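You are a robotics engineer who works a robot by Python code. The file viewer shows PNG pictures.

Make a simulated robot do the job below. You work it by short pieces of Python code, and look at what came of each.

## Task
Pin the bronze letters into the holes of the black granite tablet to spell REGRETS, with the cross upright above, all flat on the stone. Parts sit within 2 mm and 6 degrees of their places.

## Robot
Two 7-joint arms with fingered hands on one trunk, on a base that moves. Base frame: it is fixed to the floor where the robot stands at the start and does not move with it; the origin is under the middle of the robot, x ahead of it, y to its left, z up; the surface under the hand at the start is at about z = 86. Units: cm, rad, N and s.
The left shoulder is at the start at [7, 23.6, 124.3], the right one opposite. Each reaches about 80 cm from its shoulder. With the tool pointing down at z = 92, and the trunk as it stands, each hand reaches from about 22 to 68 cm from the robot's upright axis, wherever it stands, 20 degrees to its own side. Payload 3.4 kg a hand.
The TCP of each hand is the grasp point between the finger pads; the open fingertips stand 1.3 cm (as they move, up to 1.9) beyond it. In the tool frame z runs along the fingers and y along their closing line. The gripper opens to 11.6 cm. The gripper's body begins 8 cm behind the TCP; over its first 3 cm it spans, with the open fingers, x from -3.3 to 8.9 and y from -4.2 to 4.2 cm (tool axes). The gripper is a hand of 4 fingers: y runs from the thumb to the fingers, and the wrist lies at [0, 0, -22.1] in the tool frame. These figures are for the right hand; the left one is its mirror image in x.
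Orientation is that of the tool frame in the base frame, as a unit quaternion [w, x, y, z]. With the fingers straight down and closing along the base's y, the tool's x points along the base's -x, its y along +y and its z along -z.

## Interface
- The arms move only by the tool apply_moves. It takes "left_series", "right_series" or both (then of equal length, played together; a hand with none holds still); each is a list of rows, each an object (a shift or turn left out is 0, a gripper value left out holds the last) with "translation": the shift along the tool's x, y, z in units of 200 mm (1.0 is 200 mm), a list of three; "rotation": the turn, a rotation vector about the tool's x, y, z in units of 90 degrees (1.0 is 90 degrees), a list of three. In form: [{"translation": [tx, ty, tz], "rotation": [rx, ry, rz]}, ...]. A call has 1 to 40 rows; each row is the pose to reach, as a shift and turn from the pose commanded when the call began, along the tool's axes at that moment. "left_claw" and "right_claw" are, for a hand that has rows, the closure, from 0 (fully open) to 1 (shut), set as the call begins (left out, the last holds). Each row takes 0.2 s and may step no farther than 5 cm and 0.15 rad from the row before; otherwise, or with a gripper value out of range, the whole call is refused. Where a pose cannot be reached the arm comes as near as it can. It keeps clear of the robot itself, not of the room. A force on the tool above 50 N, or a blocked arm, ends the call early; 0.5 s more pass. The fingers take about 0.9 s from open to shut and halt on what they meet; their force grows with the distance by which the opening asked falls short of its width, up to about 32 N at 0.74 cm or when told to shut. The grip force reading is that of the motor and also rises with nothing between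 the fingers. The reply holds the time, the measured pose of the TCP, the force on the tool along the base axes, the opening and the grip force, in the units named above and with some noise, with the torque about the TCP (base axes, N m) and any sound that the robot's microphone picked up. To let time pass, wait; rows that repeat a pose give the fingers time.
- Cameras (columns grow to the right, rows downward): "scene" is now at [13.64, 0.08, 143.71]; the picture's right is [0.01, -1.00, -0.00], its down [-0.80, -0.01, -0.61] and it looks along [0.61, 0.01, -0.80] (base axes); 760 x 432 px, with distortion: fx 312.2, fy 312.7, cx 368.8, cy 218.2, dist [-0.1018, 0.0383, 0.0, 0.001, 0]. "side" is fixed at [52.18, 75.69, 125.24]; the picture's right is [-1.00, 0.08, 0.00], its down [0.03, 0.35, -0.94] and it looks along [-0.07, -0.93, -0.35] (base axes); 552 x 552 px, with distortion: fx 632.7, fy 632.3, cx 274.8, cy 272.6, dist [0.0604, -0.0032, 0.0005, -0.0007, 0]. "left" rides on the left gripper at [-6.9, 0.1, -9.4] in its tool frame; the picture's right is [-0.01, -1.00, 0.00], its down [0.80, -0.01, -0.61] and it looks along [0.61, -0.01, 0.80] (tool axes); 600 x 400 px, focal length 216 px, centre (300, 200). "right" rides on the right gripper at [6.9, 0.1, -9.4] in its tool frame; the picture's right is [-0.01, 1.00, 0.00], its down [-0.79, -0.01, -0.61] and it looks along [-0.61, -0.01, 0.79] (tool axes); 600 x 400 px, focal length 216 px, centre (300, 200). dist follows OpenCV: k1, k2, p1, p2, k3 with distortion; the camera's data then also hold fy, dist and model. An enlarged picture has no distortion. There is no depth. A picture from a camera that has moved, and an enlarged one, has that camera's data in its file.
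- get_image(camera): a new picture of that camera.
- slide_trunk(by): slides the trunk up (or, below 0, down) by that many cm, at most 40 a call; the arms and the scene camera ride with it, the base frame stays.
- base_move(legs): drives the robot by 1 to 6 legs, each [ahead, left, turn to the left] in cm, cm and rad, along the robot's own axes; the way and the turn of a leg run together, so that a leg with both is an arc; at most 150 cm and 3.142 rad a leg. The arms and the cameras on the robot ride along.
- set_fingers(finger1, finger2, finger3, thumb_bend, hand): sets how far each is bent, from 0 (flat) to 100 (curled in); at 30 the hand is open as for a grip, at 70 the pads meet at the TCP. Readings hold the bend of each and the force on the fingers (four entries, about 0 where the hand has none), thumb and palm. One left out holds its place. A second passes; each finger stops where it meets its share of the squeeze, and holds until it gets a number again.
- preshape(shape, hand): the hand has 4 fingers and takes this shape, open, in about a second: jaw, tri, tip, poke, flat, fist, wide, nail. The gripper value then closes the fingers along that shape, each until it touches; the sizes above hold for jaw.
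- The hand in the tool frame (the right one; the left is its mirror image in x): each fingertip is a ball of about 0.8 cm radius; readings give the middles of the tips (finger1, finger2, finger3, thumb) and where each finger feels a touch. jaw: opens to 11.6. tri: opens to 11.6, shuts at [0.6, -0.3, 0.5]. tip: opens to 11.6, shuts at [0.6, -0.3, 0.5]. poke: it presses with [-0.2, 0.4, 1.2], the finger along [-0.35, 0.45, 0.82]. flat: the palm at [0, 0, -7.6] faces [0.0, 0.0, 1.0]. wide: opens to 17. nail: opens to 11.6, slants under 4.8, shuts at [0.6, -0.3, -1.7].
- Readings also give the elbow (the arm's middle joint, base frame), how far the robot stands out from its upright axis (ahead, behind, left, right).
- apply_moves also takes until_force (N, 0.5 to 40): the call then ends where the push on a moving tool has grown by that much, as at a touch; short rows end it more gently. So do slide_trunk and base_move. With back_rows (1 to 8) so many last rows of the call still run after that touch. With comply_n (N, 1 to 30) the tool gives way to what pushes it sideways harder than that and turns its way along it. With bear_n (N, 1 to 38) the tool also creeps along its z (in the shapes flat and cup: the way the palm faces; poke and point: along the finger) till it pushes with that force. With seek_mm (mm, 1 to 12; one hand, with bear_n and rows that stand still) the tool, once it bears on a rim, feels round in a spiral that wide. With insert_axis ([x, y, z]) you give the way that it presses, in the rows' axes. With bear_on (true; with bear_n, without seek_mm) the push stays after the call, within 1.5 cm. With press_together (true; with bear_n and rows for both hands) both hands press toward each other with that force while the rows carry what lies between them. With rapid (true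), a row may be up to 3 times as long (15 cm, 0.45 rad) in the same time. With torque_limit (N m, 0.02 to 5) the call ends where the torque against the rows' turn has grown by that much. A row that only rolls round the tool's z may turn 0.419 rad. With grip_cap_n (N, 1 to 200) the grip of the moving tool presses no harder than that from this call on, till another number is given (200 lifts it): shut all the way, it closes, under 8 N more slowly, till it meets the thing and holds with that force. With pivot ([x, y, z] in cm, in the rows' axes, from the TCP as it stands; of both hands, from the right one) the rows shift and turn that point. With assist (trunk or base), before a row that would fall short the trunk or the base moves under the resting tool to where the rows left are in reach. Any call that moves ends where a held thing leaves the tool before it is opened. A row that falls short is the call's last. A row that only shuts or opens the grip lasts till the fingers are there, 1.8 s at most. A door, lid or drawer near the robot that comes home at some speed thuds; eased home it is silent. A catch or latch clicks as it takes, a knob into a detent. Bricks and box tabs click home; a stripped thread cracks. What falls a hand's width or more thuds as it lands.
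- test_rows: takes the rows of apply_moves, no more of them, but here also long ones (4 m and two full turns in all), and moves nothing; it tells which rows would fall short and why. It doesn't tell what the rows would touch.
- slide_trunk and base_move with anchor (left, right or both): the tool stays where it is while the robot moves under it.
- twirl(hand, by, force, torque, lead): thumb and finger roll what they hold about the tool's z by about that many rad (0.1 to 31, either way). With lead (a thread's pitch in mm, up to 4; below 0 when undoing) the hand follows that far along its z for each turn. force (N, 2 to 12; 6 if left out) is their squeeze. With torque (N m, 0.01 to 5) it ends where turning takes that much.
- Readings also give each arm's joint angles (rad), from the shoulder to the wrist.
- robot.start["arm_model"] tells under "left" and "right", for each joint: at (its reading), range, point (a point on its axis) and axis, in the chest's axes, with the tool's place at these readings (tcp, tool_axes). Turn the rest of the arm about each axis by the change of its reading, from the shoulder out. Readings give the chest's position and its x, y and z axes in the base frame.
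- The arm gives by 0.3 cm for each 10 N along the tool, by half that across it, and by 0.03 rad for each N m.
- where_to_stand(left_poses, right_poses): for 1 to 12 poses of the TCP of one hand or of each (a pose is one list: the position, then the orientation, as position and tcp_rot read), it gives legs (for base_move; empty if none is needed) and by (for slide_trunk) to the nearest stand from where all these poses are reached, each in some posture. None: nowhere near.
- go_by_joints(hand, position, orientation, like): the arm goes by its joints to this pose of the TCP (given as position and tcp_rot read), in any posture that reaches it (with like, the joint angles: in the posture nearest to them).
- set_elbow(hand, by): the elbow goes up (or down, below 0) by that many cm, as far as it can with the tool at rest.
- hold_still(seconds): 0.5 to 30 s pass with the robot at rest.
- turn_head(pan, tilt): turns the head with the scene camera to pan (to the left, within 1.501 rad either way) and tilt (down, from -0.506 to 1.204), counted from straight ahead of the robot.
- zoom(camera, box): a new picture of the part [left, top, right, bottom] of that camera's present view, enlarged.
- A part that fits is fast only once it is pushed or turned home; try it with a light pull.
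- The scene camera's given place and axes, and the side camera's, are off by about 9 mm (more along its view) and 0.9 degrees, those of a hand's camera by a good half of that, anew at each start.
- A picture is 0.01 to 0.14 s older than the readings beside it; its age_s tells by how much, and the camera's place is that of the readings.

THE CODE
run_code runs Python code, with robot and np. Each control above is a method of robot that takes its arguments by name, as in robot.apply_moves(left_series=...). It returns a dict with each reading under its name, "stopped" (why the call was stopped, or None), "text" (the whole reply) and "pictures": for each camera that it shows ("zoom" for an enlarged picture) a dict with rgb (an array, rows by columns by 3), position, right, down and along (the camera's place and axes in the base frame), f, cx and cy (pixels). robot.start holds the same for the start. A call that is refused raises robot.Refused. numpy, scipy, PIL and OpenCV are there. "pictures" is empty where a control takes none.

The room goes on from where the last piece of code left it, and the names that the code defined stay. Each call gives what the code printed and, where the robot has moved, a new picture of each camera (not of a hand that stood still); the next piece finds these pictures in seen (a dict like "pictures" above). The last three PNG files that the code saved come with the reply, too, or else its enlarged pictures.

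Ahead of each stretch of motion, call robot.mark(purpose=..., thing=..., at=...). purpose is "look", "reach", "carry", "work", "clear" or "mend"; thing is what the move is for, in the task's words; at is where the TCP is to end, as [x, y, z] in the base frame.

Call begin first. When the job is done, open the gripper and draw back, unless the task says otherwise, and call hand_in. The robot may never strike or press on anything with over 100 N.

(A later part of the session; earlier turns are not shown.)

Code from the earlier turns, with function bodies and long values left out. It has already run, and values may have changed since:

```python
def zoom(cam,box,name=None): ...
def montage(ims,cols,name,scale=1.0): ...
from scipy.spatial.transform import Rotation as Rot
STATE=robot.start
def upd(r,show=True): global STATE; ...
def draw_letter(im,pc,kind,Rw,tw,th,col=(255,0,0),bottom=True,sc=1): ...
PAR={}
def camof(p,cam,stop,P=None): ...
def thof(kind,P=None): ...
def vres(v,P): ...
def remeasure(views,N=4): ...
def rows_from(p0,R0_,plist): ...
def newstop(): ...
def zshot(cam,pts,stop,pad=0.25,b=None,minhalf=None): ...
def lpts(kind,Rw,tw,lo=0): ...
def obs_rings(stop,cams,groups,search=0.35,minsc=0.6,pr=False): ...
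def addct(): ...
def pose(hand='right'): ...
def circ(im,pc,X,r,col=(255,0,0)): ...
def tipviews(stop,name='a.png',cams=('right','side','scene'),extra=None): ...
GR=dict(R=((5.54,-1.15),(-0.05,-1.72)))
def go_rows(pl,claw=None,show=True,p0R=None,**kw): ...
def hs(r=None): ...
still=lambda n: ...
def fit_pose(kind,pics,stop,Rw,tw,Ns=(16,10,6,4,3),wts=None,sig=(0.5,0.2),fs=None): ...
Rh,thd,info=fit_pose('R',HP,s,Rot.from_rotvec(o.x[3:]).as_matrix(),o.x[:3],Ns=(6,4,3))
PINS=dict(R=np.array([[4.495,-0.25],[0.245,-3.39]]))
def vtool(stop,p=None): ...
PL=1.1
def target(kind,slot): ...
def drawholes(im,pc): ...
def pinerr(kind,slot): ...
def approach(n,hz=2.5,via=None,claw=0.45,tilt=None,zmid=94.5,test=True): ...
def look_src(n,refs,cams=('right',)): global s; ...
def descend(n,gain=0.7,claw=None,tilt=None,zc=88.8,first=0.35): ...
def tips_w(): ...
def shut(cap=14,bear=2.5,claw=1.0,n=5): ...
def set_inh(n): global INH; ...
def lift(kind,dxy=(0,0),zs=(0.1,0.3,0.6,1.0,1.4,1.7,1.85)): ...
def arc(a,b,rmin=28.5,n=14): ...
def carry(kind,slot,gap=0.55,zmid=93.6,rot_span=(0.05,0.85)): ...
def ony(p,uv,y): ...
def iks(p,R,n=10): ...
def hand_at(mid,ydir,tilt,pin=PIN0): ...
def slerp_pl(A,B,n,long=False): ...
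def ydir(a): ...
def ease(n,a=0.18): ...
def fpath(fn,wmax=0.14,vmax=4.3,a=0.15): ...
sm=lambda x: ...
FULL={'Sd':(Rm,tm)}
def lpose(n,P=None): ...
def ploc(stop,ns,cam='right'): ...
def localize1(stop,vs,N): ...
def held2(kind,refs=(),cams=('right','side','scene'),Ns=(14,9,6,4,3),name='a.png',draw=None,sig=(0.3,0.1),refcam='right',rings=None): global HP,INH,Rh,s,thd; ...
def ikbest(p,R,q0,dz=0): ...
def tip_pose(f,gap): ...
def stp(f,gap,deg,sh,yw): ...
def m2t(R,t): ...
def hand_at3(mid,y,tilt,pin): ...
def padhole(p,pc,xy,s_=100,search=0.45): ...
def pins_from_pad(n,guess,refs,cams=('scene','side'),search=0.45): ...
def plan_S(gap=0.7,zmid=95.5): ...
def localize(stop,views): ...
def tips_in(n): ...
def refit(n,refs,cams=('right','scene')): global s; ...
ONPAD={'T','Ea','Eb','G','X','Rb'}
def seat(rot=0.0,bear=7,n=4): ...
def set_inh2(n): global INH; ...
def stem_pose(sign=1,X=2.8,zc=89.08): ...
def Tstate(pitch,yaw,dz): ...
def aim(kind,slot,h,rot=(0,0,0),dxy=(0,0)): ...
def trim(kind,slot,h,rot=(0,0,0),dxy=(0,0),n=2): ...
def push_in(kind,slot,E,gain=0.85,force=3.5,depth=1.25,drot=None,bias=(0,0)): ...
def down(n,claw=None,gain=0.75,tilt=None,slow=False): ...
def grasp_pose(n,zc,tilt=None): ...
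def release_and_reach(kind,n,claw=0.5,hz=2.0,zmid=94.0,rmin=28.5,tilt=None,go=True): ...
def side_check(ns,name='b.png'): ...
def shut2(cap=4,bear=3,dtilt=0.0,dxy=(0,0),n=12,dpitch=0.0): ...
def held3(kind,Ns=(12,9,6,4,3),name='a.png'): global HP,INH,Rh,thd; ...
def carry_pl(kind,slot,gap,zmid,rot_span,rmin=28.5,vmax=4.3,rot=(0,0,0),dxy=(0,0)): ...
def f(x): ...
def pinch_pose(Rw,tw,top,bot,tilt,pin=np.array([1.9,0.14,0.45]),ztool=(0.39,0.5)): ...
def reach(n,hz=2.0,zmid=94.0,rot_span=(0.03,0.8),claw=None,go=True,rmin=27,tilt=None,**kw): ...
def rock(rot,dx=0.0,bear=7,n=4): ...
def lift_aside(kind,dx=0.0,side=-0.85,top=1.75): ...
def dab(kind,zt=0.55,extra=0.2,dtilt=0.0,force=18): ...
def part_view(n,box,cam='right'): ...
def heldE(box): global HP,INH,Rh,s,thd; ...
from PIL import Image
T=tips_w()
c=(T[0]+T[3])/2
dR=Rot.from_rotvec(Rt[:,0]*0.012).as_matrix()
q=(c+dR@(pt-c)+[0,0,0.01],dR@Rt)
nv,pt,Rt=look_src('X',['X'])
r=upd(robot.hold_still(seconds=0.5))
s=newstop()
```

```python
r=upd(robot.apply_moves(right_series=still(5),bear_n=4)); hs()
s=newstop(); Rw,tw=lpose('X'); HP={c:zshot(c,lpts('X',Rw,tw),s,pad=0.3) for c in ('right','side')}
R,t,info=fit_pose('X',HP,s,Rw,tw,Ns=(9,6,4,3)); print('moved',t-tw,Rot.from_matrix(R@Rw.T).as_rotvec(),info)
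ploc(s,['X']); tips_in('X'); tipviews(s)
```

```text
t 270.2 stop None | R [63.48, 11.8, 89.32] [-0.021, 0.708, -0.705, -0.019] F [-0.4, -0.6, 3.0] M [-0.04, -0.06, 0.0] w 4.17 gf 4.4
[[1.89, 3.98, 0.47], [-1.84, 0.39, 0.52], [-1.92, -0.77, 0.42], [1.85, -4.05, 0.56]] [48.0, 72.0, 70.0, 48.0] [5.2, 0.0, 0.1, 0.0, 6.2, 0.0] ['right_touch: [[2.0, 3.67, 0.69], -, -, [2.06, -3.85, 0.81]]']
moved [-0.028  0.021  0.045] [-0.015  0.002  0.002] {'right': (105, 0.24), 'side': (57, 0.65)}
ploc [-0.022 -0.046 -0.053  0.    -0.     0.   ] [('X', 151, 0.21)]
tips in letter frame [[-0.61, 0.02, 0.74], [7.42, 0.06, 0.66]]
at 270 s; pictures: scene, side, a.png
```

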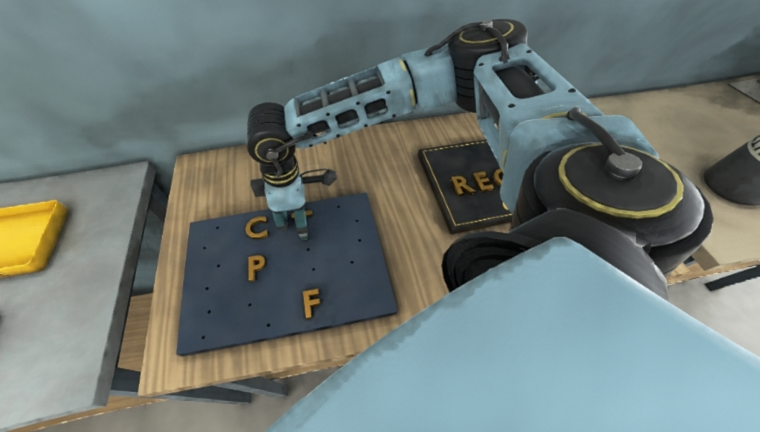

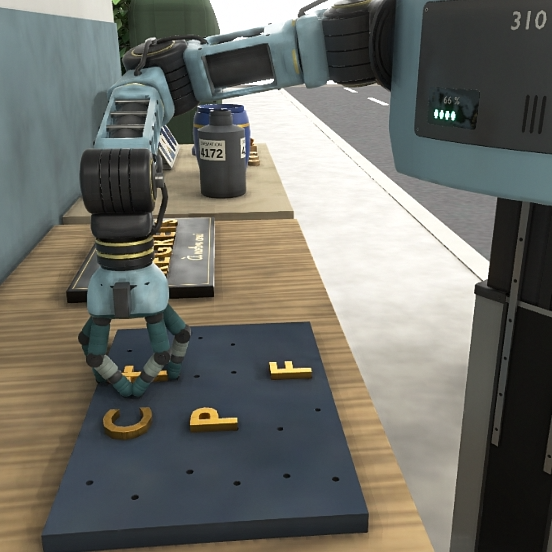

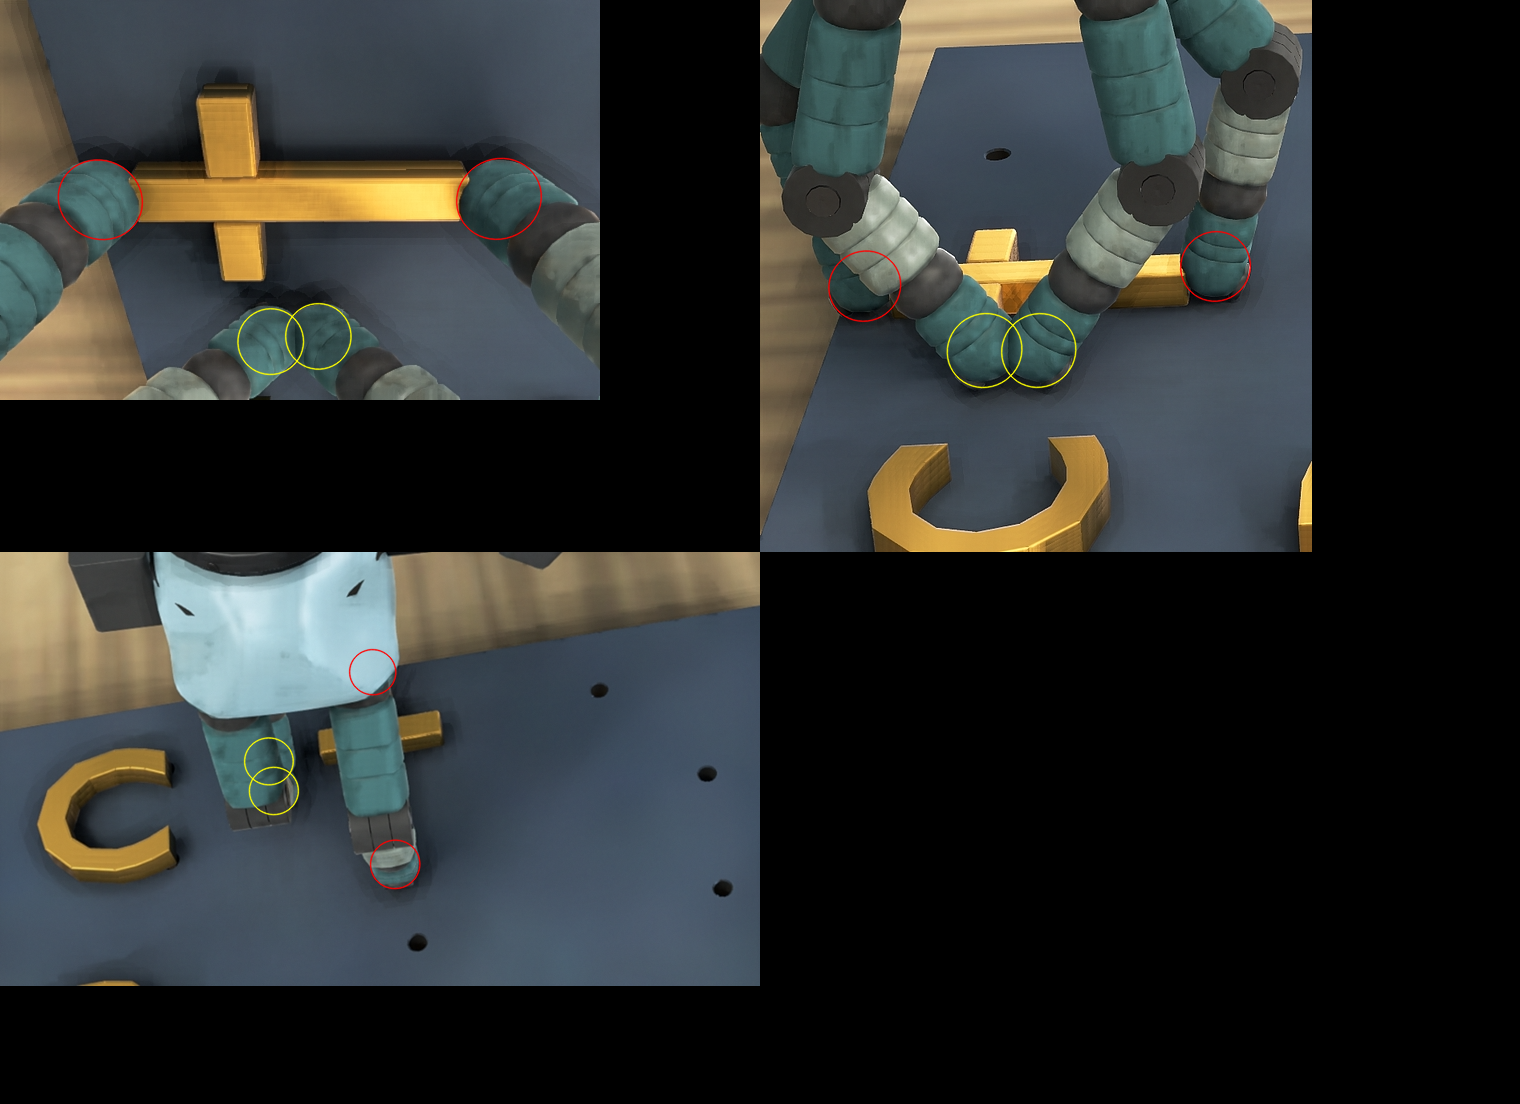

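```python
set_inh2('X'); X0pose=lpose('X')
r=lift_aside('X'); s=newstop(); held3('X')
```

```text
t 272.1 stop None | R [63.59, 11.01, 90.96] [-0.022, 0.709, -0.705, -0.023] F [-0.1, -0.8, -1.1] M [0.01, -0.01, 0.0] w 4.17 gf 4.3
[[1.89, 3.98, 0.47], [-1.84, 0.39, 0.52], [-1.92, -0.77, 0.42], [1.85, -4.05, 0.56]] [48.0, 72.0, 70.0, 48.0] [4.1, 0.1, 0.0, 0.0, 4.1, 0.0] ['right_touch: [[1.88, 3.42, 0.41], -, -, [1.9, -3.35, 0.53]]']
letter [60.237  9.241 89.471] rv [0.033 0.043 0.026] {'right': (160, 0.37)} 
 slip in hand [-0.148 -0.021  0.298] [-0.042 -0.03  -0.018]
 tips in letter frame [[-0.66, -0.04, 0.84], [7.37, -0.15, 1.08]]
at 272 s; pictures: scene, right, side, a.png
```

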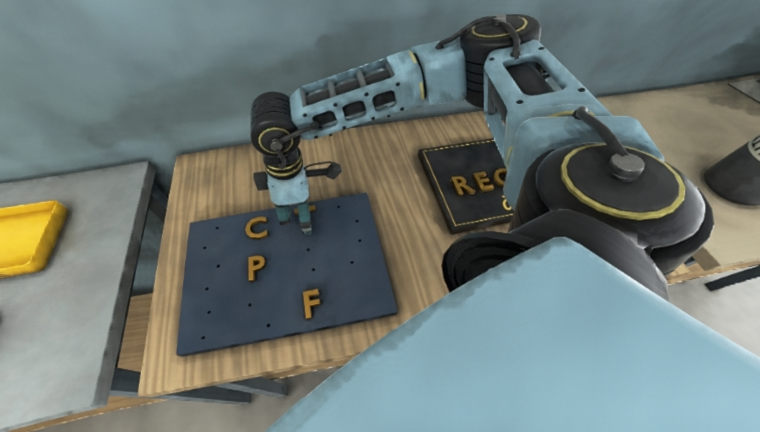

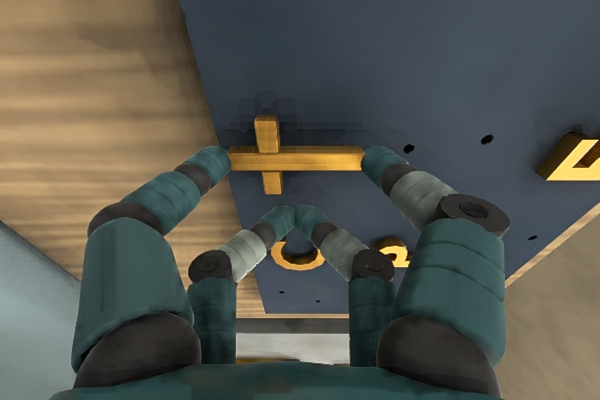

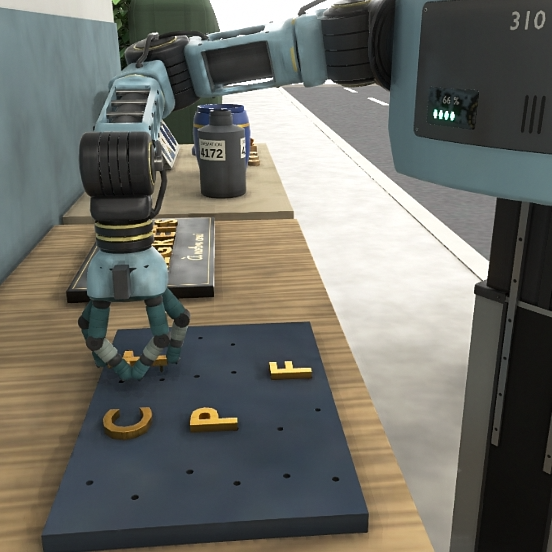

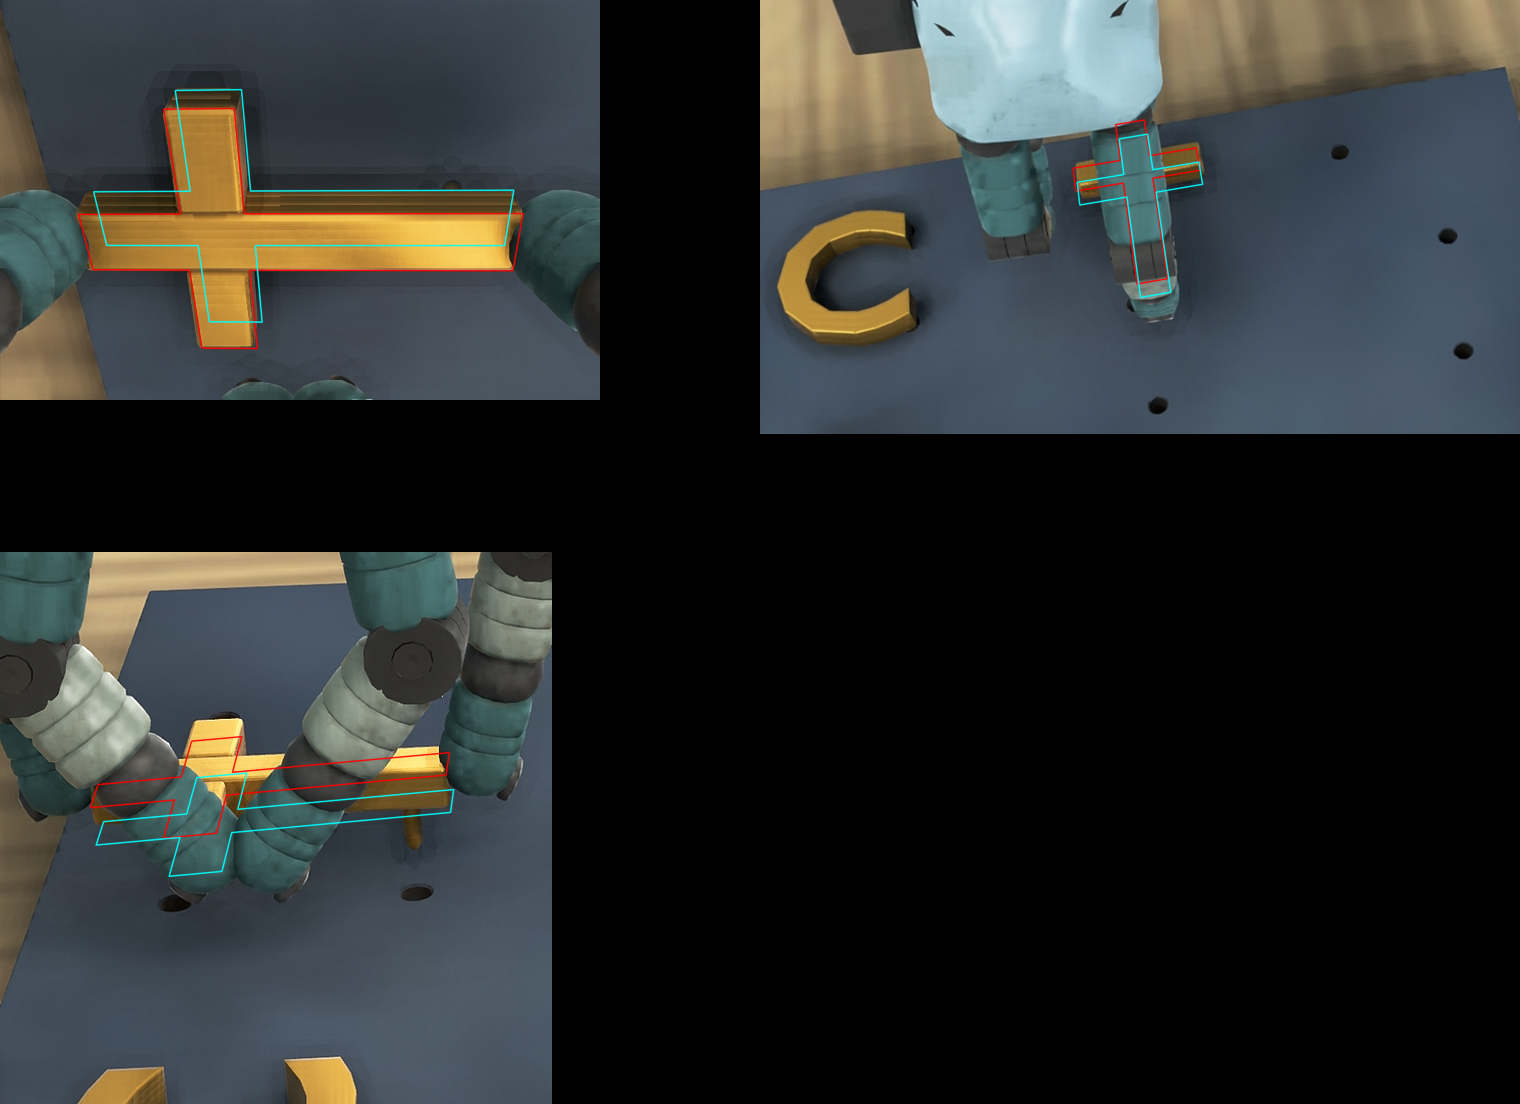

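```python
FULL['X']=X0pose
out=pins_from_pad('X',[(5.25,0),(0.65,0)],[],cams=('side',)); print(out, np.linalg.norm(out[0,0]-out[0,1]))
set_inh=None
pt,Rt=vtool(s)
HP={c:zshot(c,lpts('X',Rh,thd,lo=-1.8),s,pad=0.2) for c in ('right','side')}
R,t,info=fit_pose('X',HP,s,X0pose[0],np.array([60.25,9.25,89.7]),Ns=(14,9,6,4,3),sig=(0.3,0.1)); print(t,Rot.from_matrix(R).as_rotvec(),info)
ims=[]
for c in HP:
    pc=camof(HP[c],c,s); im=draw_letter(np.array(HP[c]['rgb']).astype(np.uint8).copy(),pc,'X',R,t,thof('X'))
    for pn in out[0]: circ(im,pc,R@np.r_[pn,-PL+0.18]+t,0.18,(0,255,0))
    ims.append(im)
montage(ims,2,'a.png')
```

```text
X side [5.359 0.136] 0.87 0.28
X side [0.75  0.134] 0.94 0.289
[[[5.359 0.136]
  [0.75  0.134]]] 4.608486482028255
[60.244  9.152 89.564] [-0.012  0.007  0.005] {'right': (128, 0.24), 'side': (69, 0.29)}
at 272 s; pictures: a.png
```

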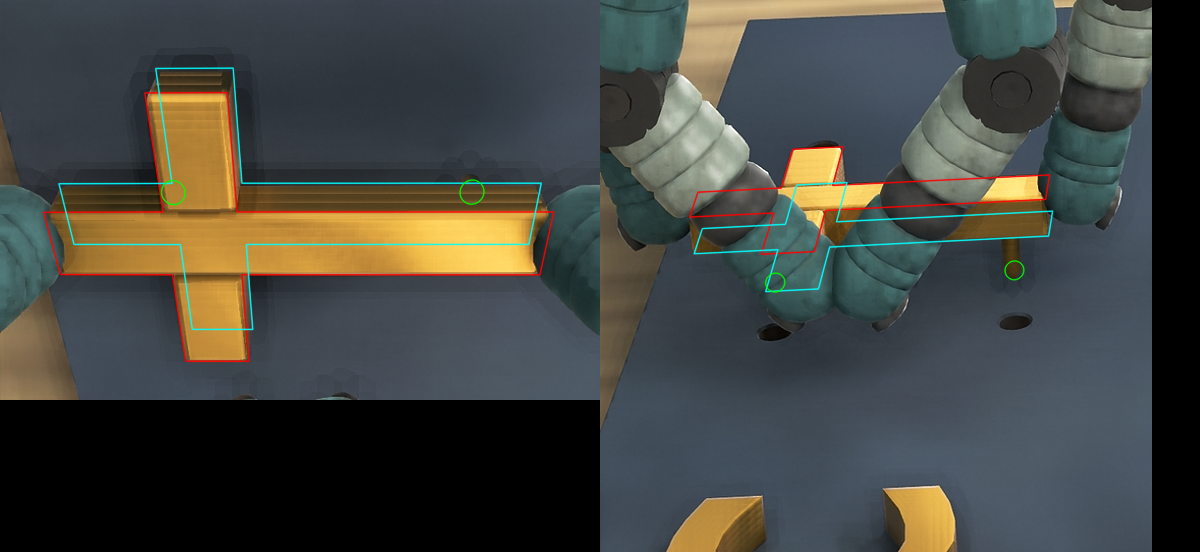

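```python
PINS['X']=np.array([[5.38,0.0],[0.78,0.0]])
T=tips_w(); print([(R.T@(T[i]-t)).round(2) for i in (0,3)], T.round(2), vtool(s)[0])
# side-camera zooms of both finger ends
ims=[]
for X in (-0.3,7.1):
    c=R@np.r_[X,0,0.4]+t
    q=zshot('side',np.vstack([c+[1.2,0,1.2],c-[1.2,0,1.2]]),s,pad=0.1,minhalf=20); qc=camof(q,'side',s); im=np.array(q['rgb']).astype(np.uint8).copy()
    draw_letter(im,qc,'X',R,t,thof('X'))
    for i in (0,3): circ(im,qc,T[i],0.8,(255,0,0))
    ims.append(im)
for X in (-0.1,6.9):
    c=R@np.r_[X,0,0.4]+t
    q=zshot('right',np.vstack([c+[1.2,1.2,0],c-[1.2,1.2,0]]),s,pad=0.1,minhalf=20); qc=camof(q,'right',s); im=np.array(q['rgb']).astype(np.uint8).copy()
    ims.append(im)
montage(ims,2,'a.png'); print(target('X','X'))
```

```text
[array([-0.63,  0.  ,  0.76]), array([7.4 , 0.05, 0.72])] [[59.62  9.16 90.33]
 [63.19 12.9  90.5 ]
 [64.35 12.98 90.6 ]
 [67.65  9.25 90.23]] [63.591 11.038 90.908]
(array([[ 1.   , -0.013,  0.   ],
       [ 0.013,  1.   ,  0.   ],
       [ 0.   ,  0.   ,  1.   ]]), array([ 70.162, -40.003,  88.015]))
at 272 s; pictures: a.png
```

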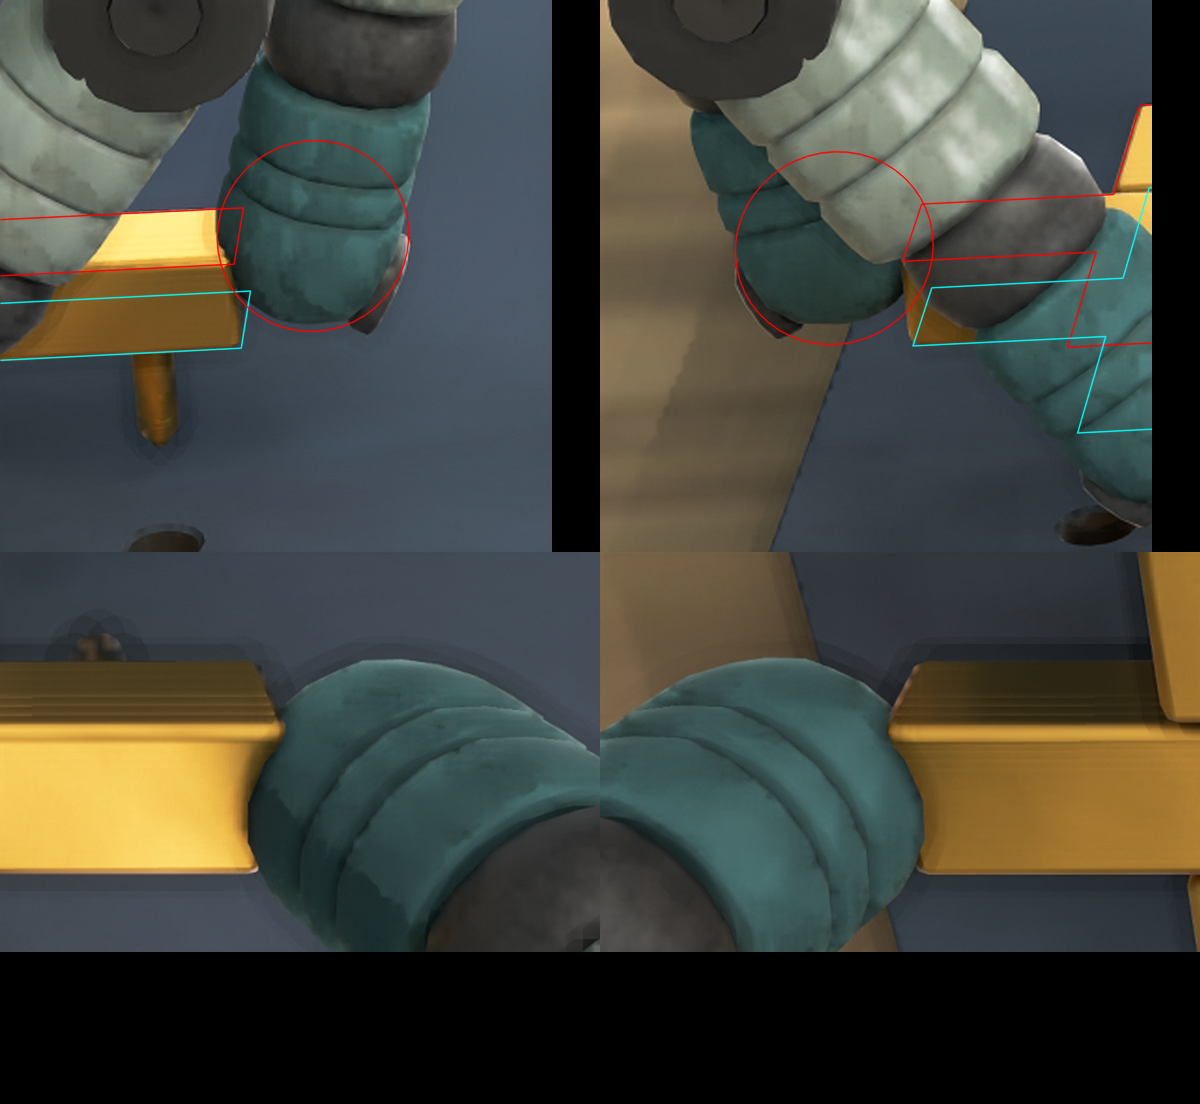

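```python
pt,Rt=vtool(s); INH=(Rt.T@R,Rt.T@(t-pt)); Rh,thd=R,t; ONPAD.discard('X')
REFIMG=np.array(zoom('right',[200,100,400,233])['rgb']).copy()
pt,Rt,pl=carry_pl('X','X',0.75,93.3,(0.1,0.85),27,vmax=4.5); pl=[(pt+[0,-0.05,0.25],Rt)]+pl
tt=robot.test_rows(right_series=rows_from(pt,Rt,pl))['text']; print(len(pl),tt[:400]); print(np.array([p for p,_ in pl]).round(1))
if tt.startswith('every row'):
    robot.mark(purpose='carry',thing='bronze cross',at=[float(x) for x in pl[-1][0]])
    r=go_rows(pl,p0R=(pt,Rt),grip_cap_n=7); hs()
    Image.fromarray(np.vstack([REFIMG,np.array(zoom('right',[200,100,400,233])['rgb'])]).astype(np.uint8)).save('b.png')
```

```text
16 every row is in reach
right fingertips at the last pose, as now bent (base frame): [[69.5, -40.0, 90.6], [73.0, -36.1, 90.8], [74.2, -36.1, 90.9], [77.5, -39.8, 90.6]]
[[ 63.6  11.   91.2]
 [ 63.6  10.8  91.6]
 [ 63.9   9.7  93.1]
 [ 64.6   6.2  93.3]
 [ 65.4   1.9  93.3]
 [ 66.3  -2.5  93.3]
 [ 67.2  -6.8  93.3]
 [ 68.1 -11.2  93.3]
 [ 68.9 -15.6  93.3]
 [ 69.8 -19.9  93.3]
 [ 70.7 -24.3  93.3]
 [ 71.6 -28.6  93.3]
 [ 72.4 -33.   93.3]
 [ 73.2 -36.5  93.2]
 [ 73.4 -37.8  91.9]
 [ 73.5 -38.1  91.3]]
t 275.8 stop None | R [73.53, -38.28, 91.15] [-0.027, 0.712, -0.701, -0.026] F [0.0, 0.3, -0.9] M [-0.02, 0.02, 0.04] w 4.06 gf 7.4
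[[1.89, 3.98, 0.47], [-1.92, 0.37, 0.46], [-1.92, -0.77, 0.42], [1.91, -4.08, 0.43]] [48.0, 72.0, 70.0, 48.0] [6.1, 0.0, 0.0, 0.1, 6.2, 0.0] ['right_touch: [[1.86, 3.44, 0.4], -, -, [1.89, -3.42, 0.47]]']
at 276 s; pictures: scene, right, side, b.png
```

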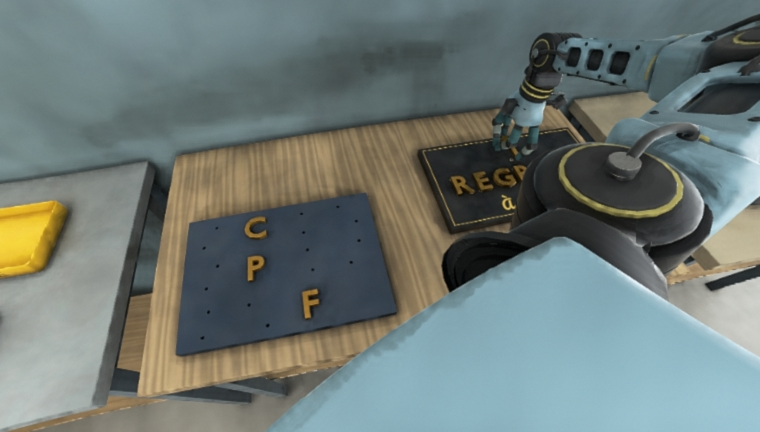

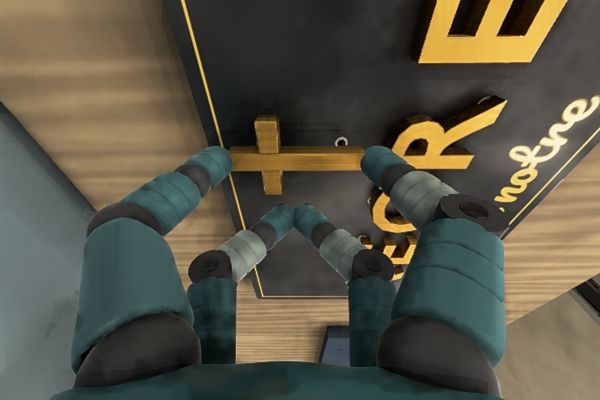

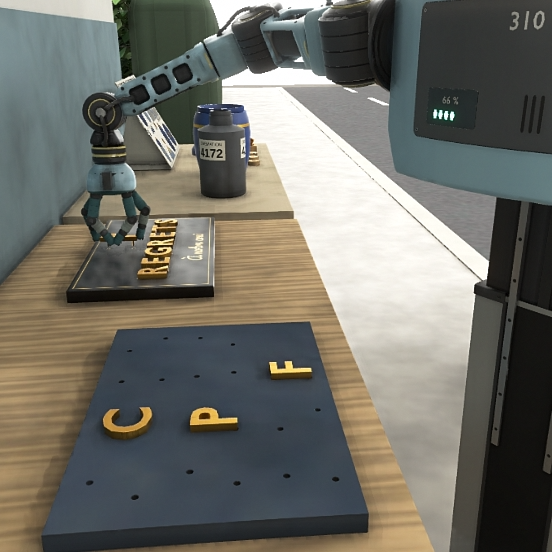

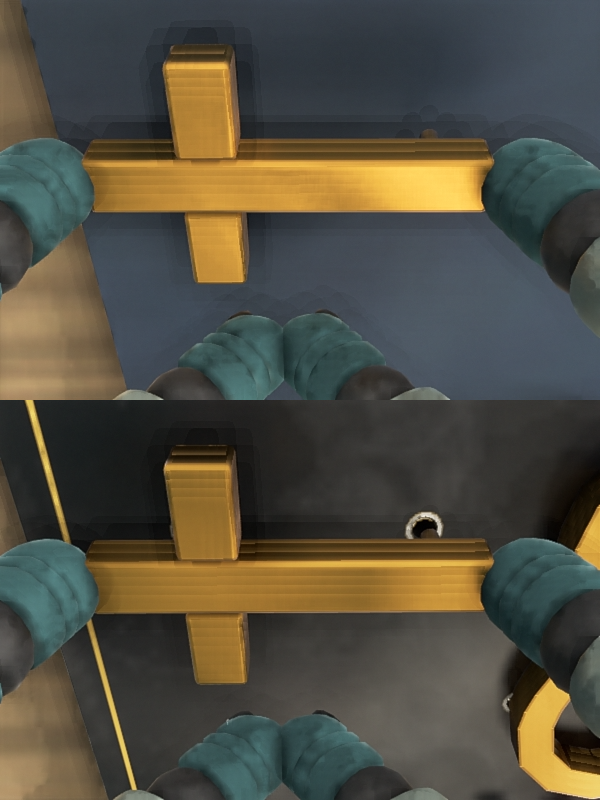

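```python
def heldX(rings=True):
    global s,INH,Rh,thd,HP
    s=newstop(); nv=[]
    if rings:
        nv,D=obs_rings(s,['right'],[['Xb']]); print([v['h'] for v in nv])
        if nv: localize(s,nv)
    vs=[part_view('E2',[400,0,580,120]),part_view('R2',[355,80,535,200])]
    for N in (12,7): remeasure(vs,N); localize(s,nv+vs)
    print('refs',[(len(v['M']),round(float(np.median(np.abs(vres(v,PAR))))/0.3,2)) for v in vs])
    pt,Rt=vtool(s); Rh=Rt@INH[0]; thd=Rt@INH[1]+pt; print('by stored grip:',end=' '); pinerr('X','X')
    HP={c:zshot(c,lpts('X',Rh,thd,lo=-1.8),s,pad=0.25) for c in ('right','side')}
    Rh,thd,info=fit_pose('X',HP,s,Rh,thd,Ns=(9,6,4,3),sig=(0.1,0.03))
    new=(Rt.T@Rh,Rt.T@(thd-pt)); cen=np.r_[3.4,0,0.5]
    print('cross',thd,'rv',Rot.from_matrix(Rh).as_rotvec(),info,'\n slip',new[0]@cen+new[1]-INH[0]@cen-INH[1],Rot.from_matrix(new[0]@INH[0].T).as_rotvec(),'tool',pt); INH=new
    print(' tips',[(INH[0].T@(np.array(STATE['right_fingertips'][i])-INH[1])).round(2).tolist() for i in(0,3)]); ims=[]
    for c in HP:
        pc=camof(HP[c],c,s); im=draw_letter(np.array(HP[c]['rgb']).astype(np.uint8).copy(),pc,'X',Rh,thd,thof('X'))
        for pn in PINS['X']: circ(im,pc,Rh@np.r_[pn,-PL+0.18]+thd,0.18,(0,255,0))
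        drawholes(im,pc); ims.append(im)
    for c,ctr in (('right',np.r_[PAR['H','Xb'],88.3]),('side',np.r_[(PAR['H','Xb']+PAR['H','Xt'])/2,88.5])):
        d=np.array([1,1,0.3]) if c=='right' else np.array([3,0,1])
        ims.append(np.array(zshot(c,np.vstack([ctr+d,ctr-d]),s,pad=0.05,minhalf=20)['rgb']).astype(np.uint8))
    montage(ims,2,'a.png'); return pinerr('X','X')
E=heldX()
```

```text
['Xb']
loc right [-0.0108, 0.0424, 0.0131, -0.0004, -0.0001, 0.0] ring res px [('Xb', [-0.0, 0.1])]
loc right [-0.0095, 0.0441, 0.0442, 0.0, -0.0003, 0.0013] ring res px [('Xb', [0.2, -0.6])]
loc right [-0.0095, 0.0441, 0.0442, 0.0, -0.0003, 0.0013] ring res px [('Xb', [0.2, -0.6])]
refs [(79, 0.15), (117, 0.11)]
by stored grip: pin tips - holes [[0.006, -0.189, 0.478], [0.008, -0.201, 0.508]]
cross [ 70.17  -40.171  89.576] rv [0.02  0.005 0.021] {'right': (144, 0.33), 'side': (61, 0.72)} 
 slip [-0.042  0.007  0.049] [ 0.001 -0.018 -0.005] tool [ 73.503 -38.306  90.999]
 tips [[-0.62, -0.02, 0.82], [7.44, -0.08, 0.88]]
pin tips - holes [[0.0, -0.104, 0.436], [0.003, -0.14, 0.458]]
at 276 s; pictures: a.png
```

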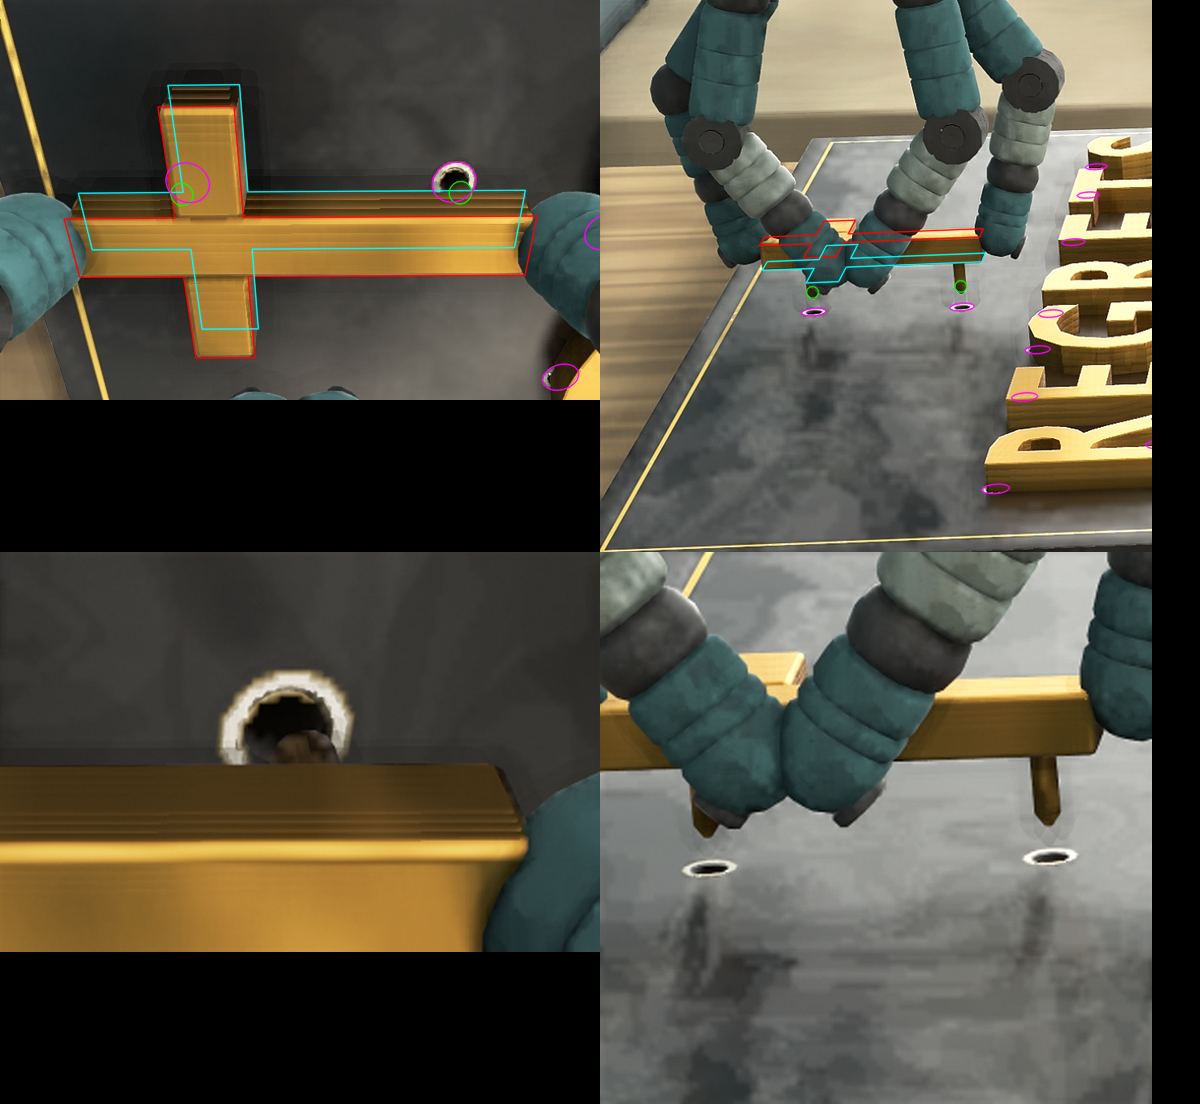

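```python
r=trim('X','X',0.18,rot=(0.008,0,0.002),dxy=(0,0.01)); E=heldX()
```

```text
move [-0.004  0.162 -0.288] [-0.012 -0.005 -0.006]
t 277.2 stop None | R [73.51, -37.83, 90.84] [-0.026, 0.709, -0.704, -0.021] F [0.1, -0.3, 0.6] M [-0.01, 0.03, 0.01] w 4.06 gf 7.5
[[1.89, 3.98, 0.47], [-1.92, 0.37, 0.46], [-1.92, -0.77, 0.42], [1.91, -4.08, 0.43]] [48.0, 72.0, 70.0, 48.0] [6.2, 0.0, 0.1, 0.1, 6.2, 0.1] ['right_touch: [[1.9, 3.39, 0.42], -, -, [1.87, -3.49, 0.35]]']
['Xb']
loc right [0.0524, 0.0349, 0.0001, -0.0003, 0.0004, 0.0002] ring res px [('Xb', [0.2, 0.1])]
loc right [0.0537, 0.0236, 0.0322, -0.0002, 0.0004, 0.0003] ring res px [('Xb', [0.6, 0.4])]
loc right [0.0537, 0.0236, 0.0322, -0.0002, 0.0004, 0.0003] ring res px [('Xb', [0.6, 0.4])]
refs [(65, 0.14), (125, 0.18)]
by stored grip: pin tips - holes [[-0.092, 0.204, 0.281], [-0.09, 0.208, 0.255]]
cross [ 70.068 -39.792  89.373] rv [0.026 0.006 0.018] {'right': (142, 0.37), 'side': (49, 0.84)} 
 slip [-0.022 -0.007  0.033] [-0.012 -0.017 -0.005] tool [ 73.399 -37.954  90.804]
 tips [[-0.63, -0.01, 0.8], [7.42, -0.12, 0.96]]
pin tips - holes [[-0.103, 0.267, 0.228], [-0.1, 0.244, 0.254]]
at 277 s; pictures: scene, right, side, a.png
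```

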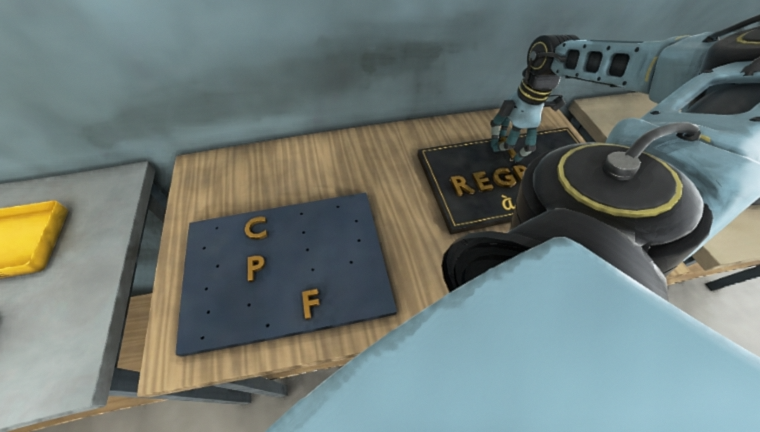

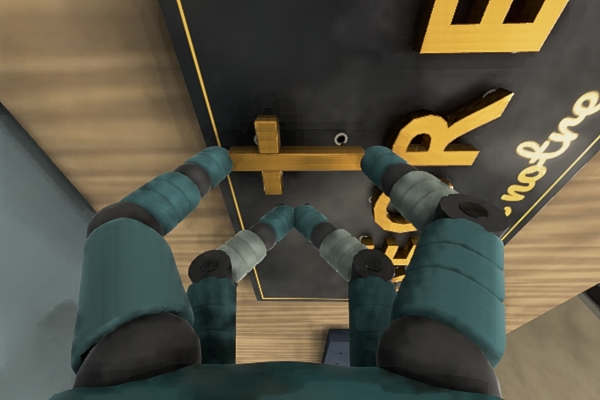

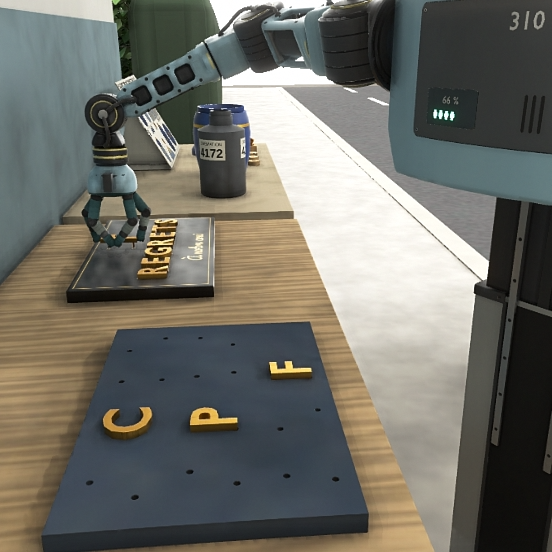

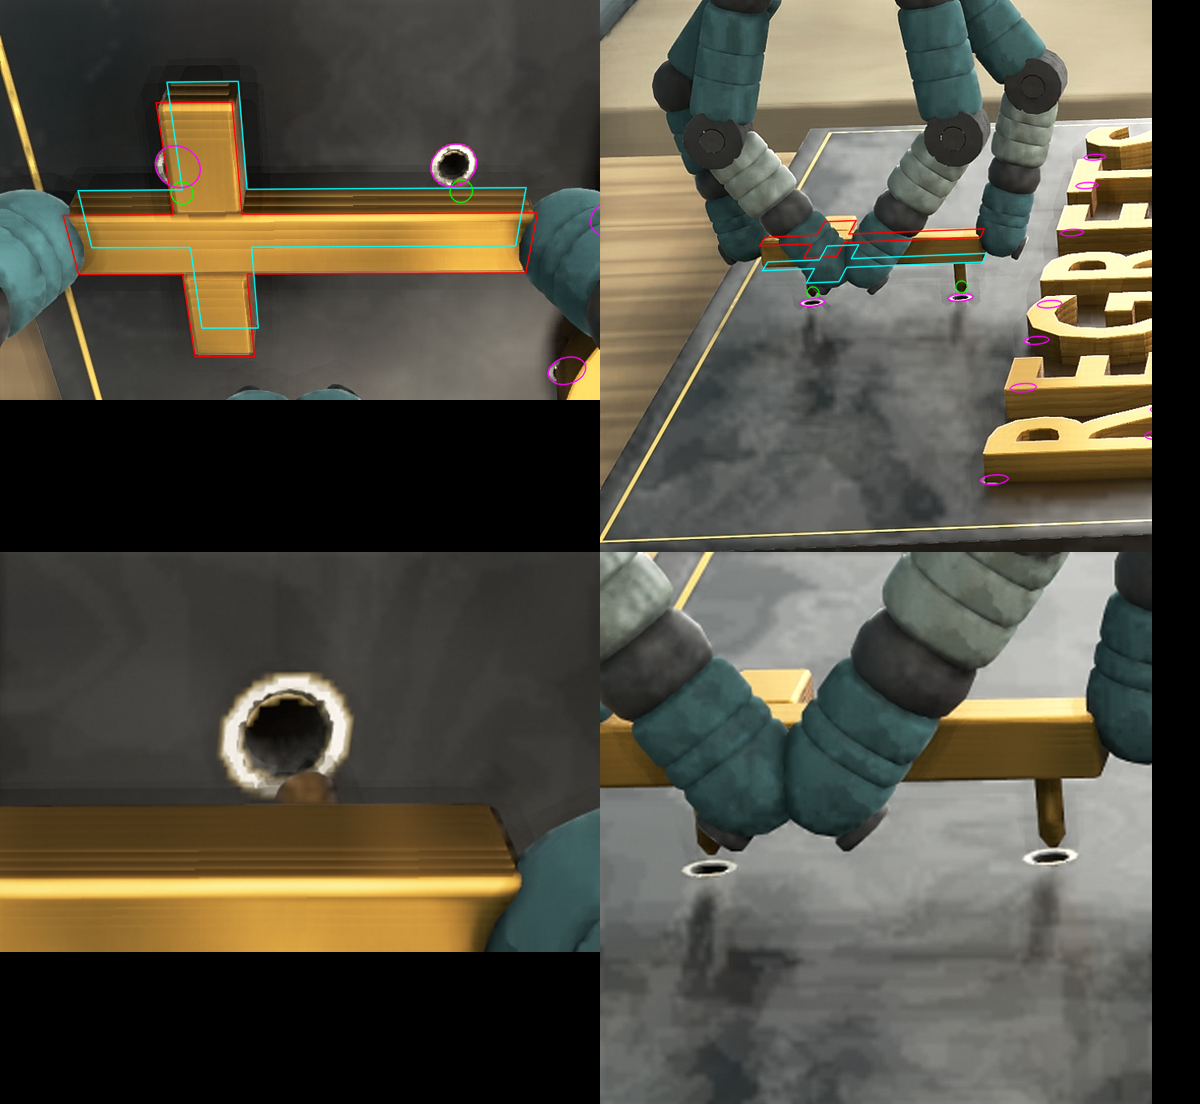

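```python
E=np.array([[-0.095,0.235,0.25],[-0.095,0.225,0.25]])
pt,Rt=vtool(s); e=E.mean(0); g=0.95
zs=[(0.7,0.0),(1,-0.04),(1,-0.1),(1,-0.19)]+[(1,-z) for z in np.arange(0.3,1.3,0.12)]
pl=[(pt+np.r_[-e[:2]*g*f,z],Rt) for f,z in zs]
robot.mark(purpose='work',thing='bronze cross, pins into the tablet holes',at=[float(x) for x in pl[-1][0]])
r=go_rows(pl,p0R=(pt,Rt),until_force=3.5); hs(); E=heldX(rings=False)
```

```text
t 280.1 stop None | R [73.56, -38.17, 89.75] [-0.026, 0.709, -0.704, -0.021] F [0.2, 0.0, -0.8] M [0.02, 0.02, 0.0] w 4.05 gf 6.8
[[1.89, 3.98, 0.47], [-1.92, 0.37, 0.46], [-1.92, -0.77, 0.42], [1.91, -4.08, 0.43]] [48.0, 72.0, 70.0, 48.0] [6.4, 0.0, 0.0, 0.0, 6.2, 0.1] ['right_touch: [[1.97, 3.37, 0.38], -, -, [1.82, -3.49, 0.32]]']
loc right [0.1511, 0.0505, -0.073, -0.0003, 0.0012, 0.0007] rms 0.184
loc right [0.1512, 0.0503, -0.0728, -0.0003, 0.0012, 0.0007] rms 0.184
refs [(67, 0.11), (114, 0.14)]
by stored grip: pin tips - holes [[-0.014, 0.058, -0.855], [-0.011, 0.035, -0.821]]
cross [ 70.176 -39.998  88.304] rv [0.033 0.008 0.019] {'right': (146, 0.37), 'side': (51, 0.62)} 
 slip [-0.001 -0.017 -0.002] [-0.001 -0.008 -0.   ] tool [ 73.494 -38.16   89.723]
 tips [[-0.65, -0.01, 0.8], [7.41, -0.12, 0.96]]
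pin tips - holes [[0.002, 0.072, -0.854], [0.005, 0.047, -0.816]]
at 280 s; pictures: scene, right, side, a.png
```

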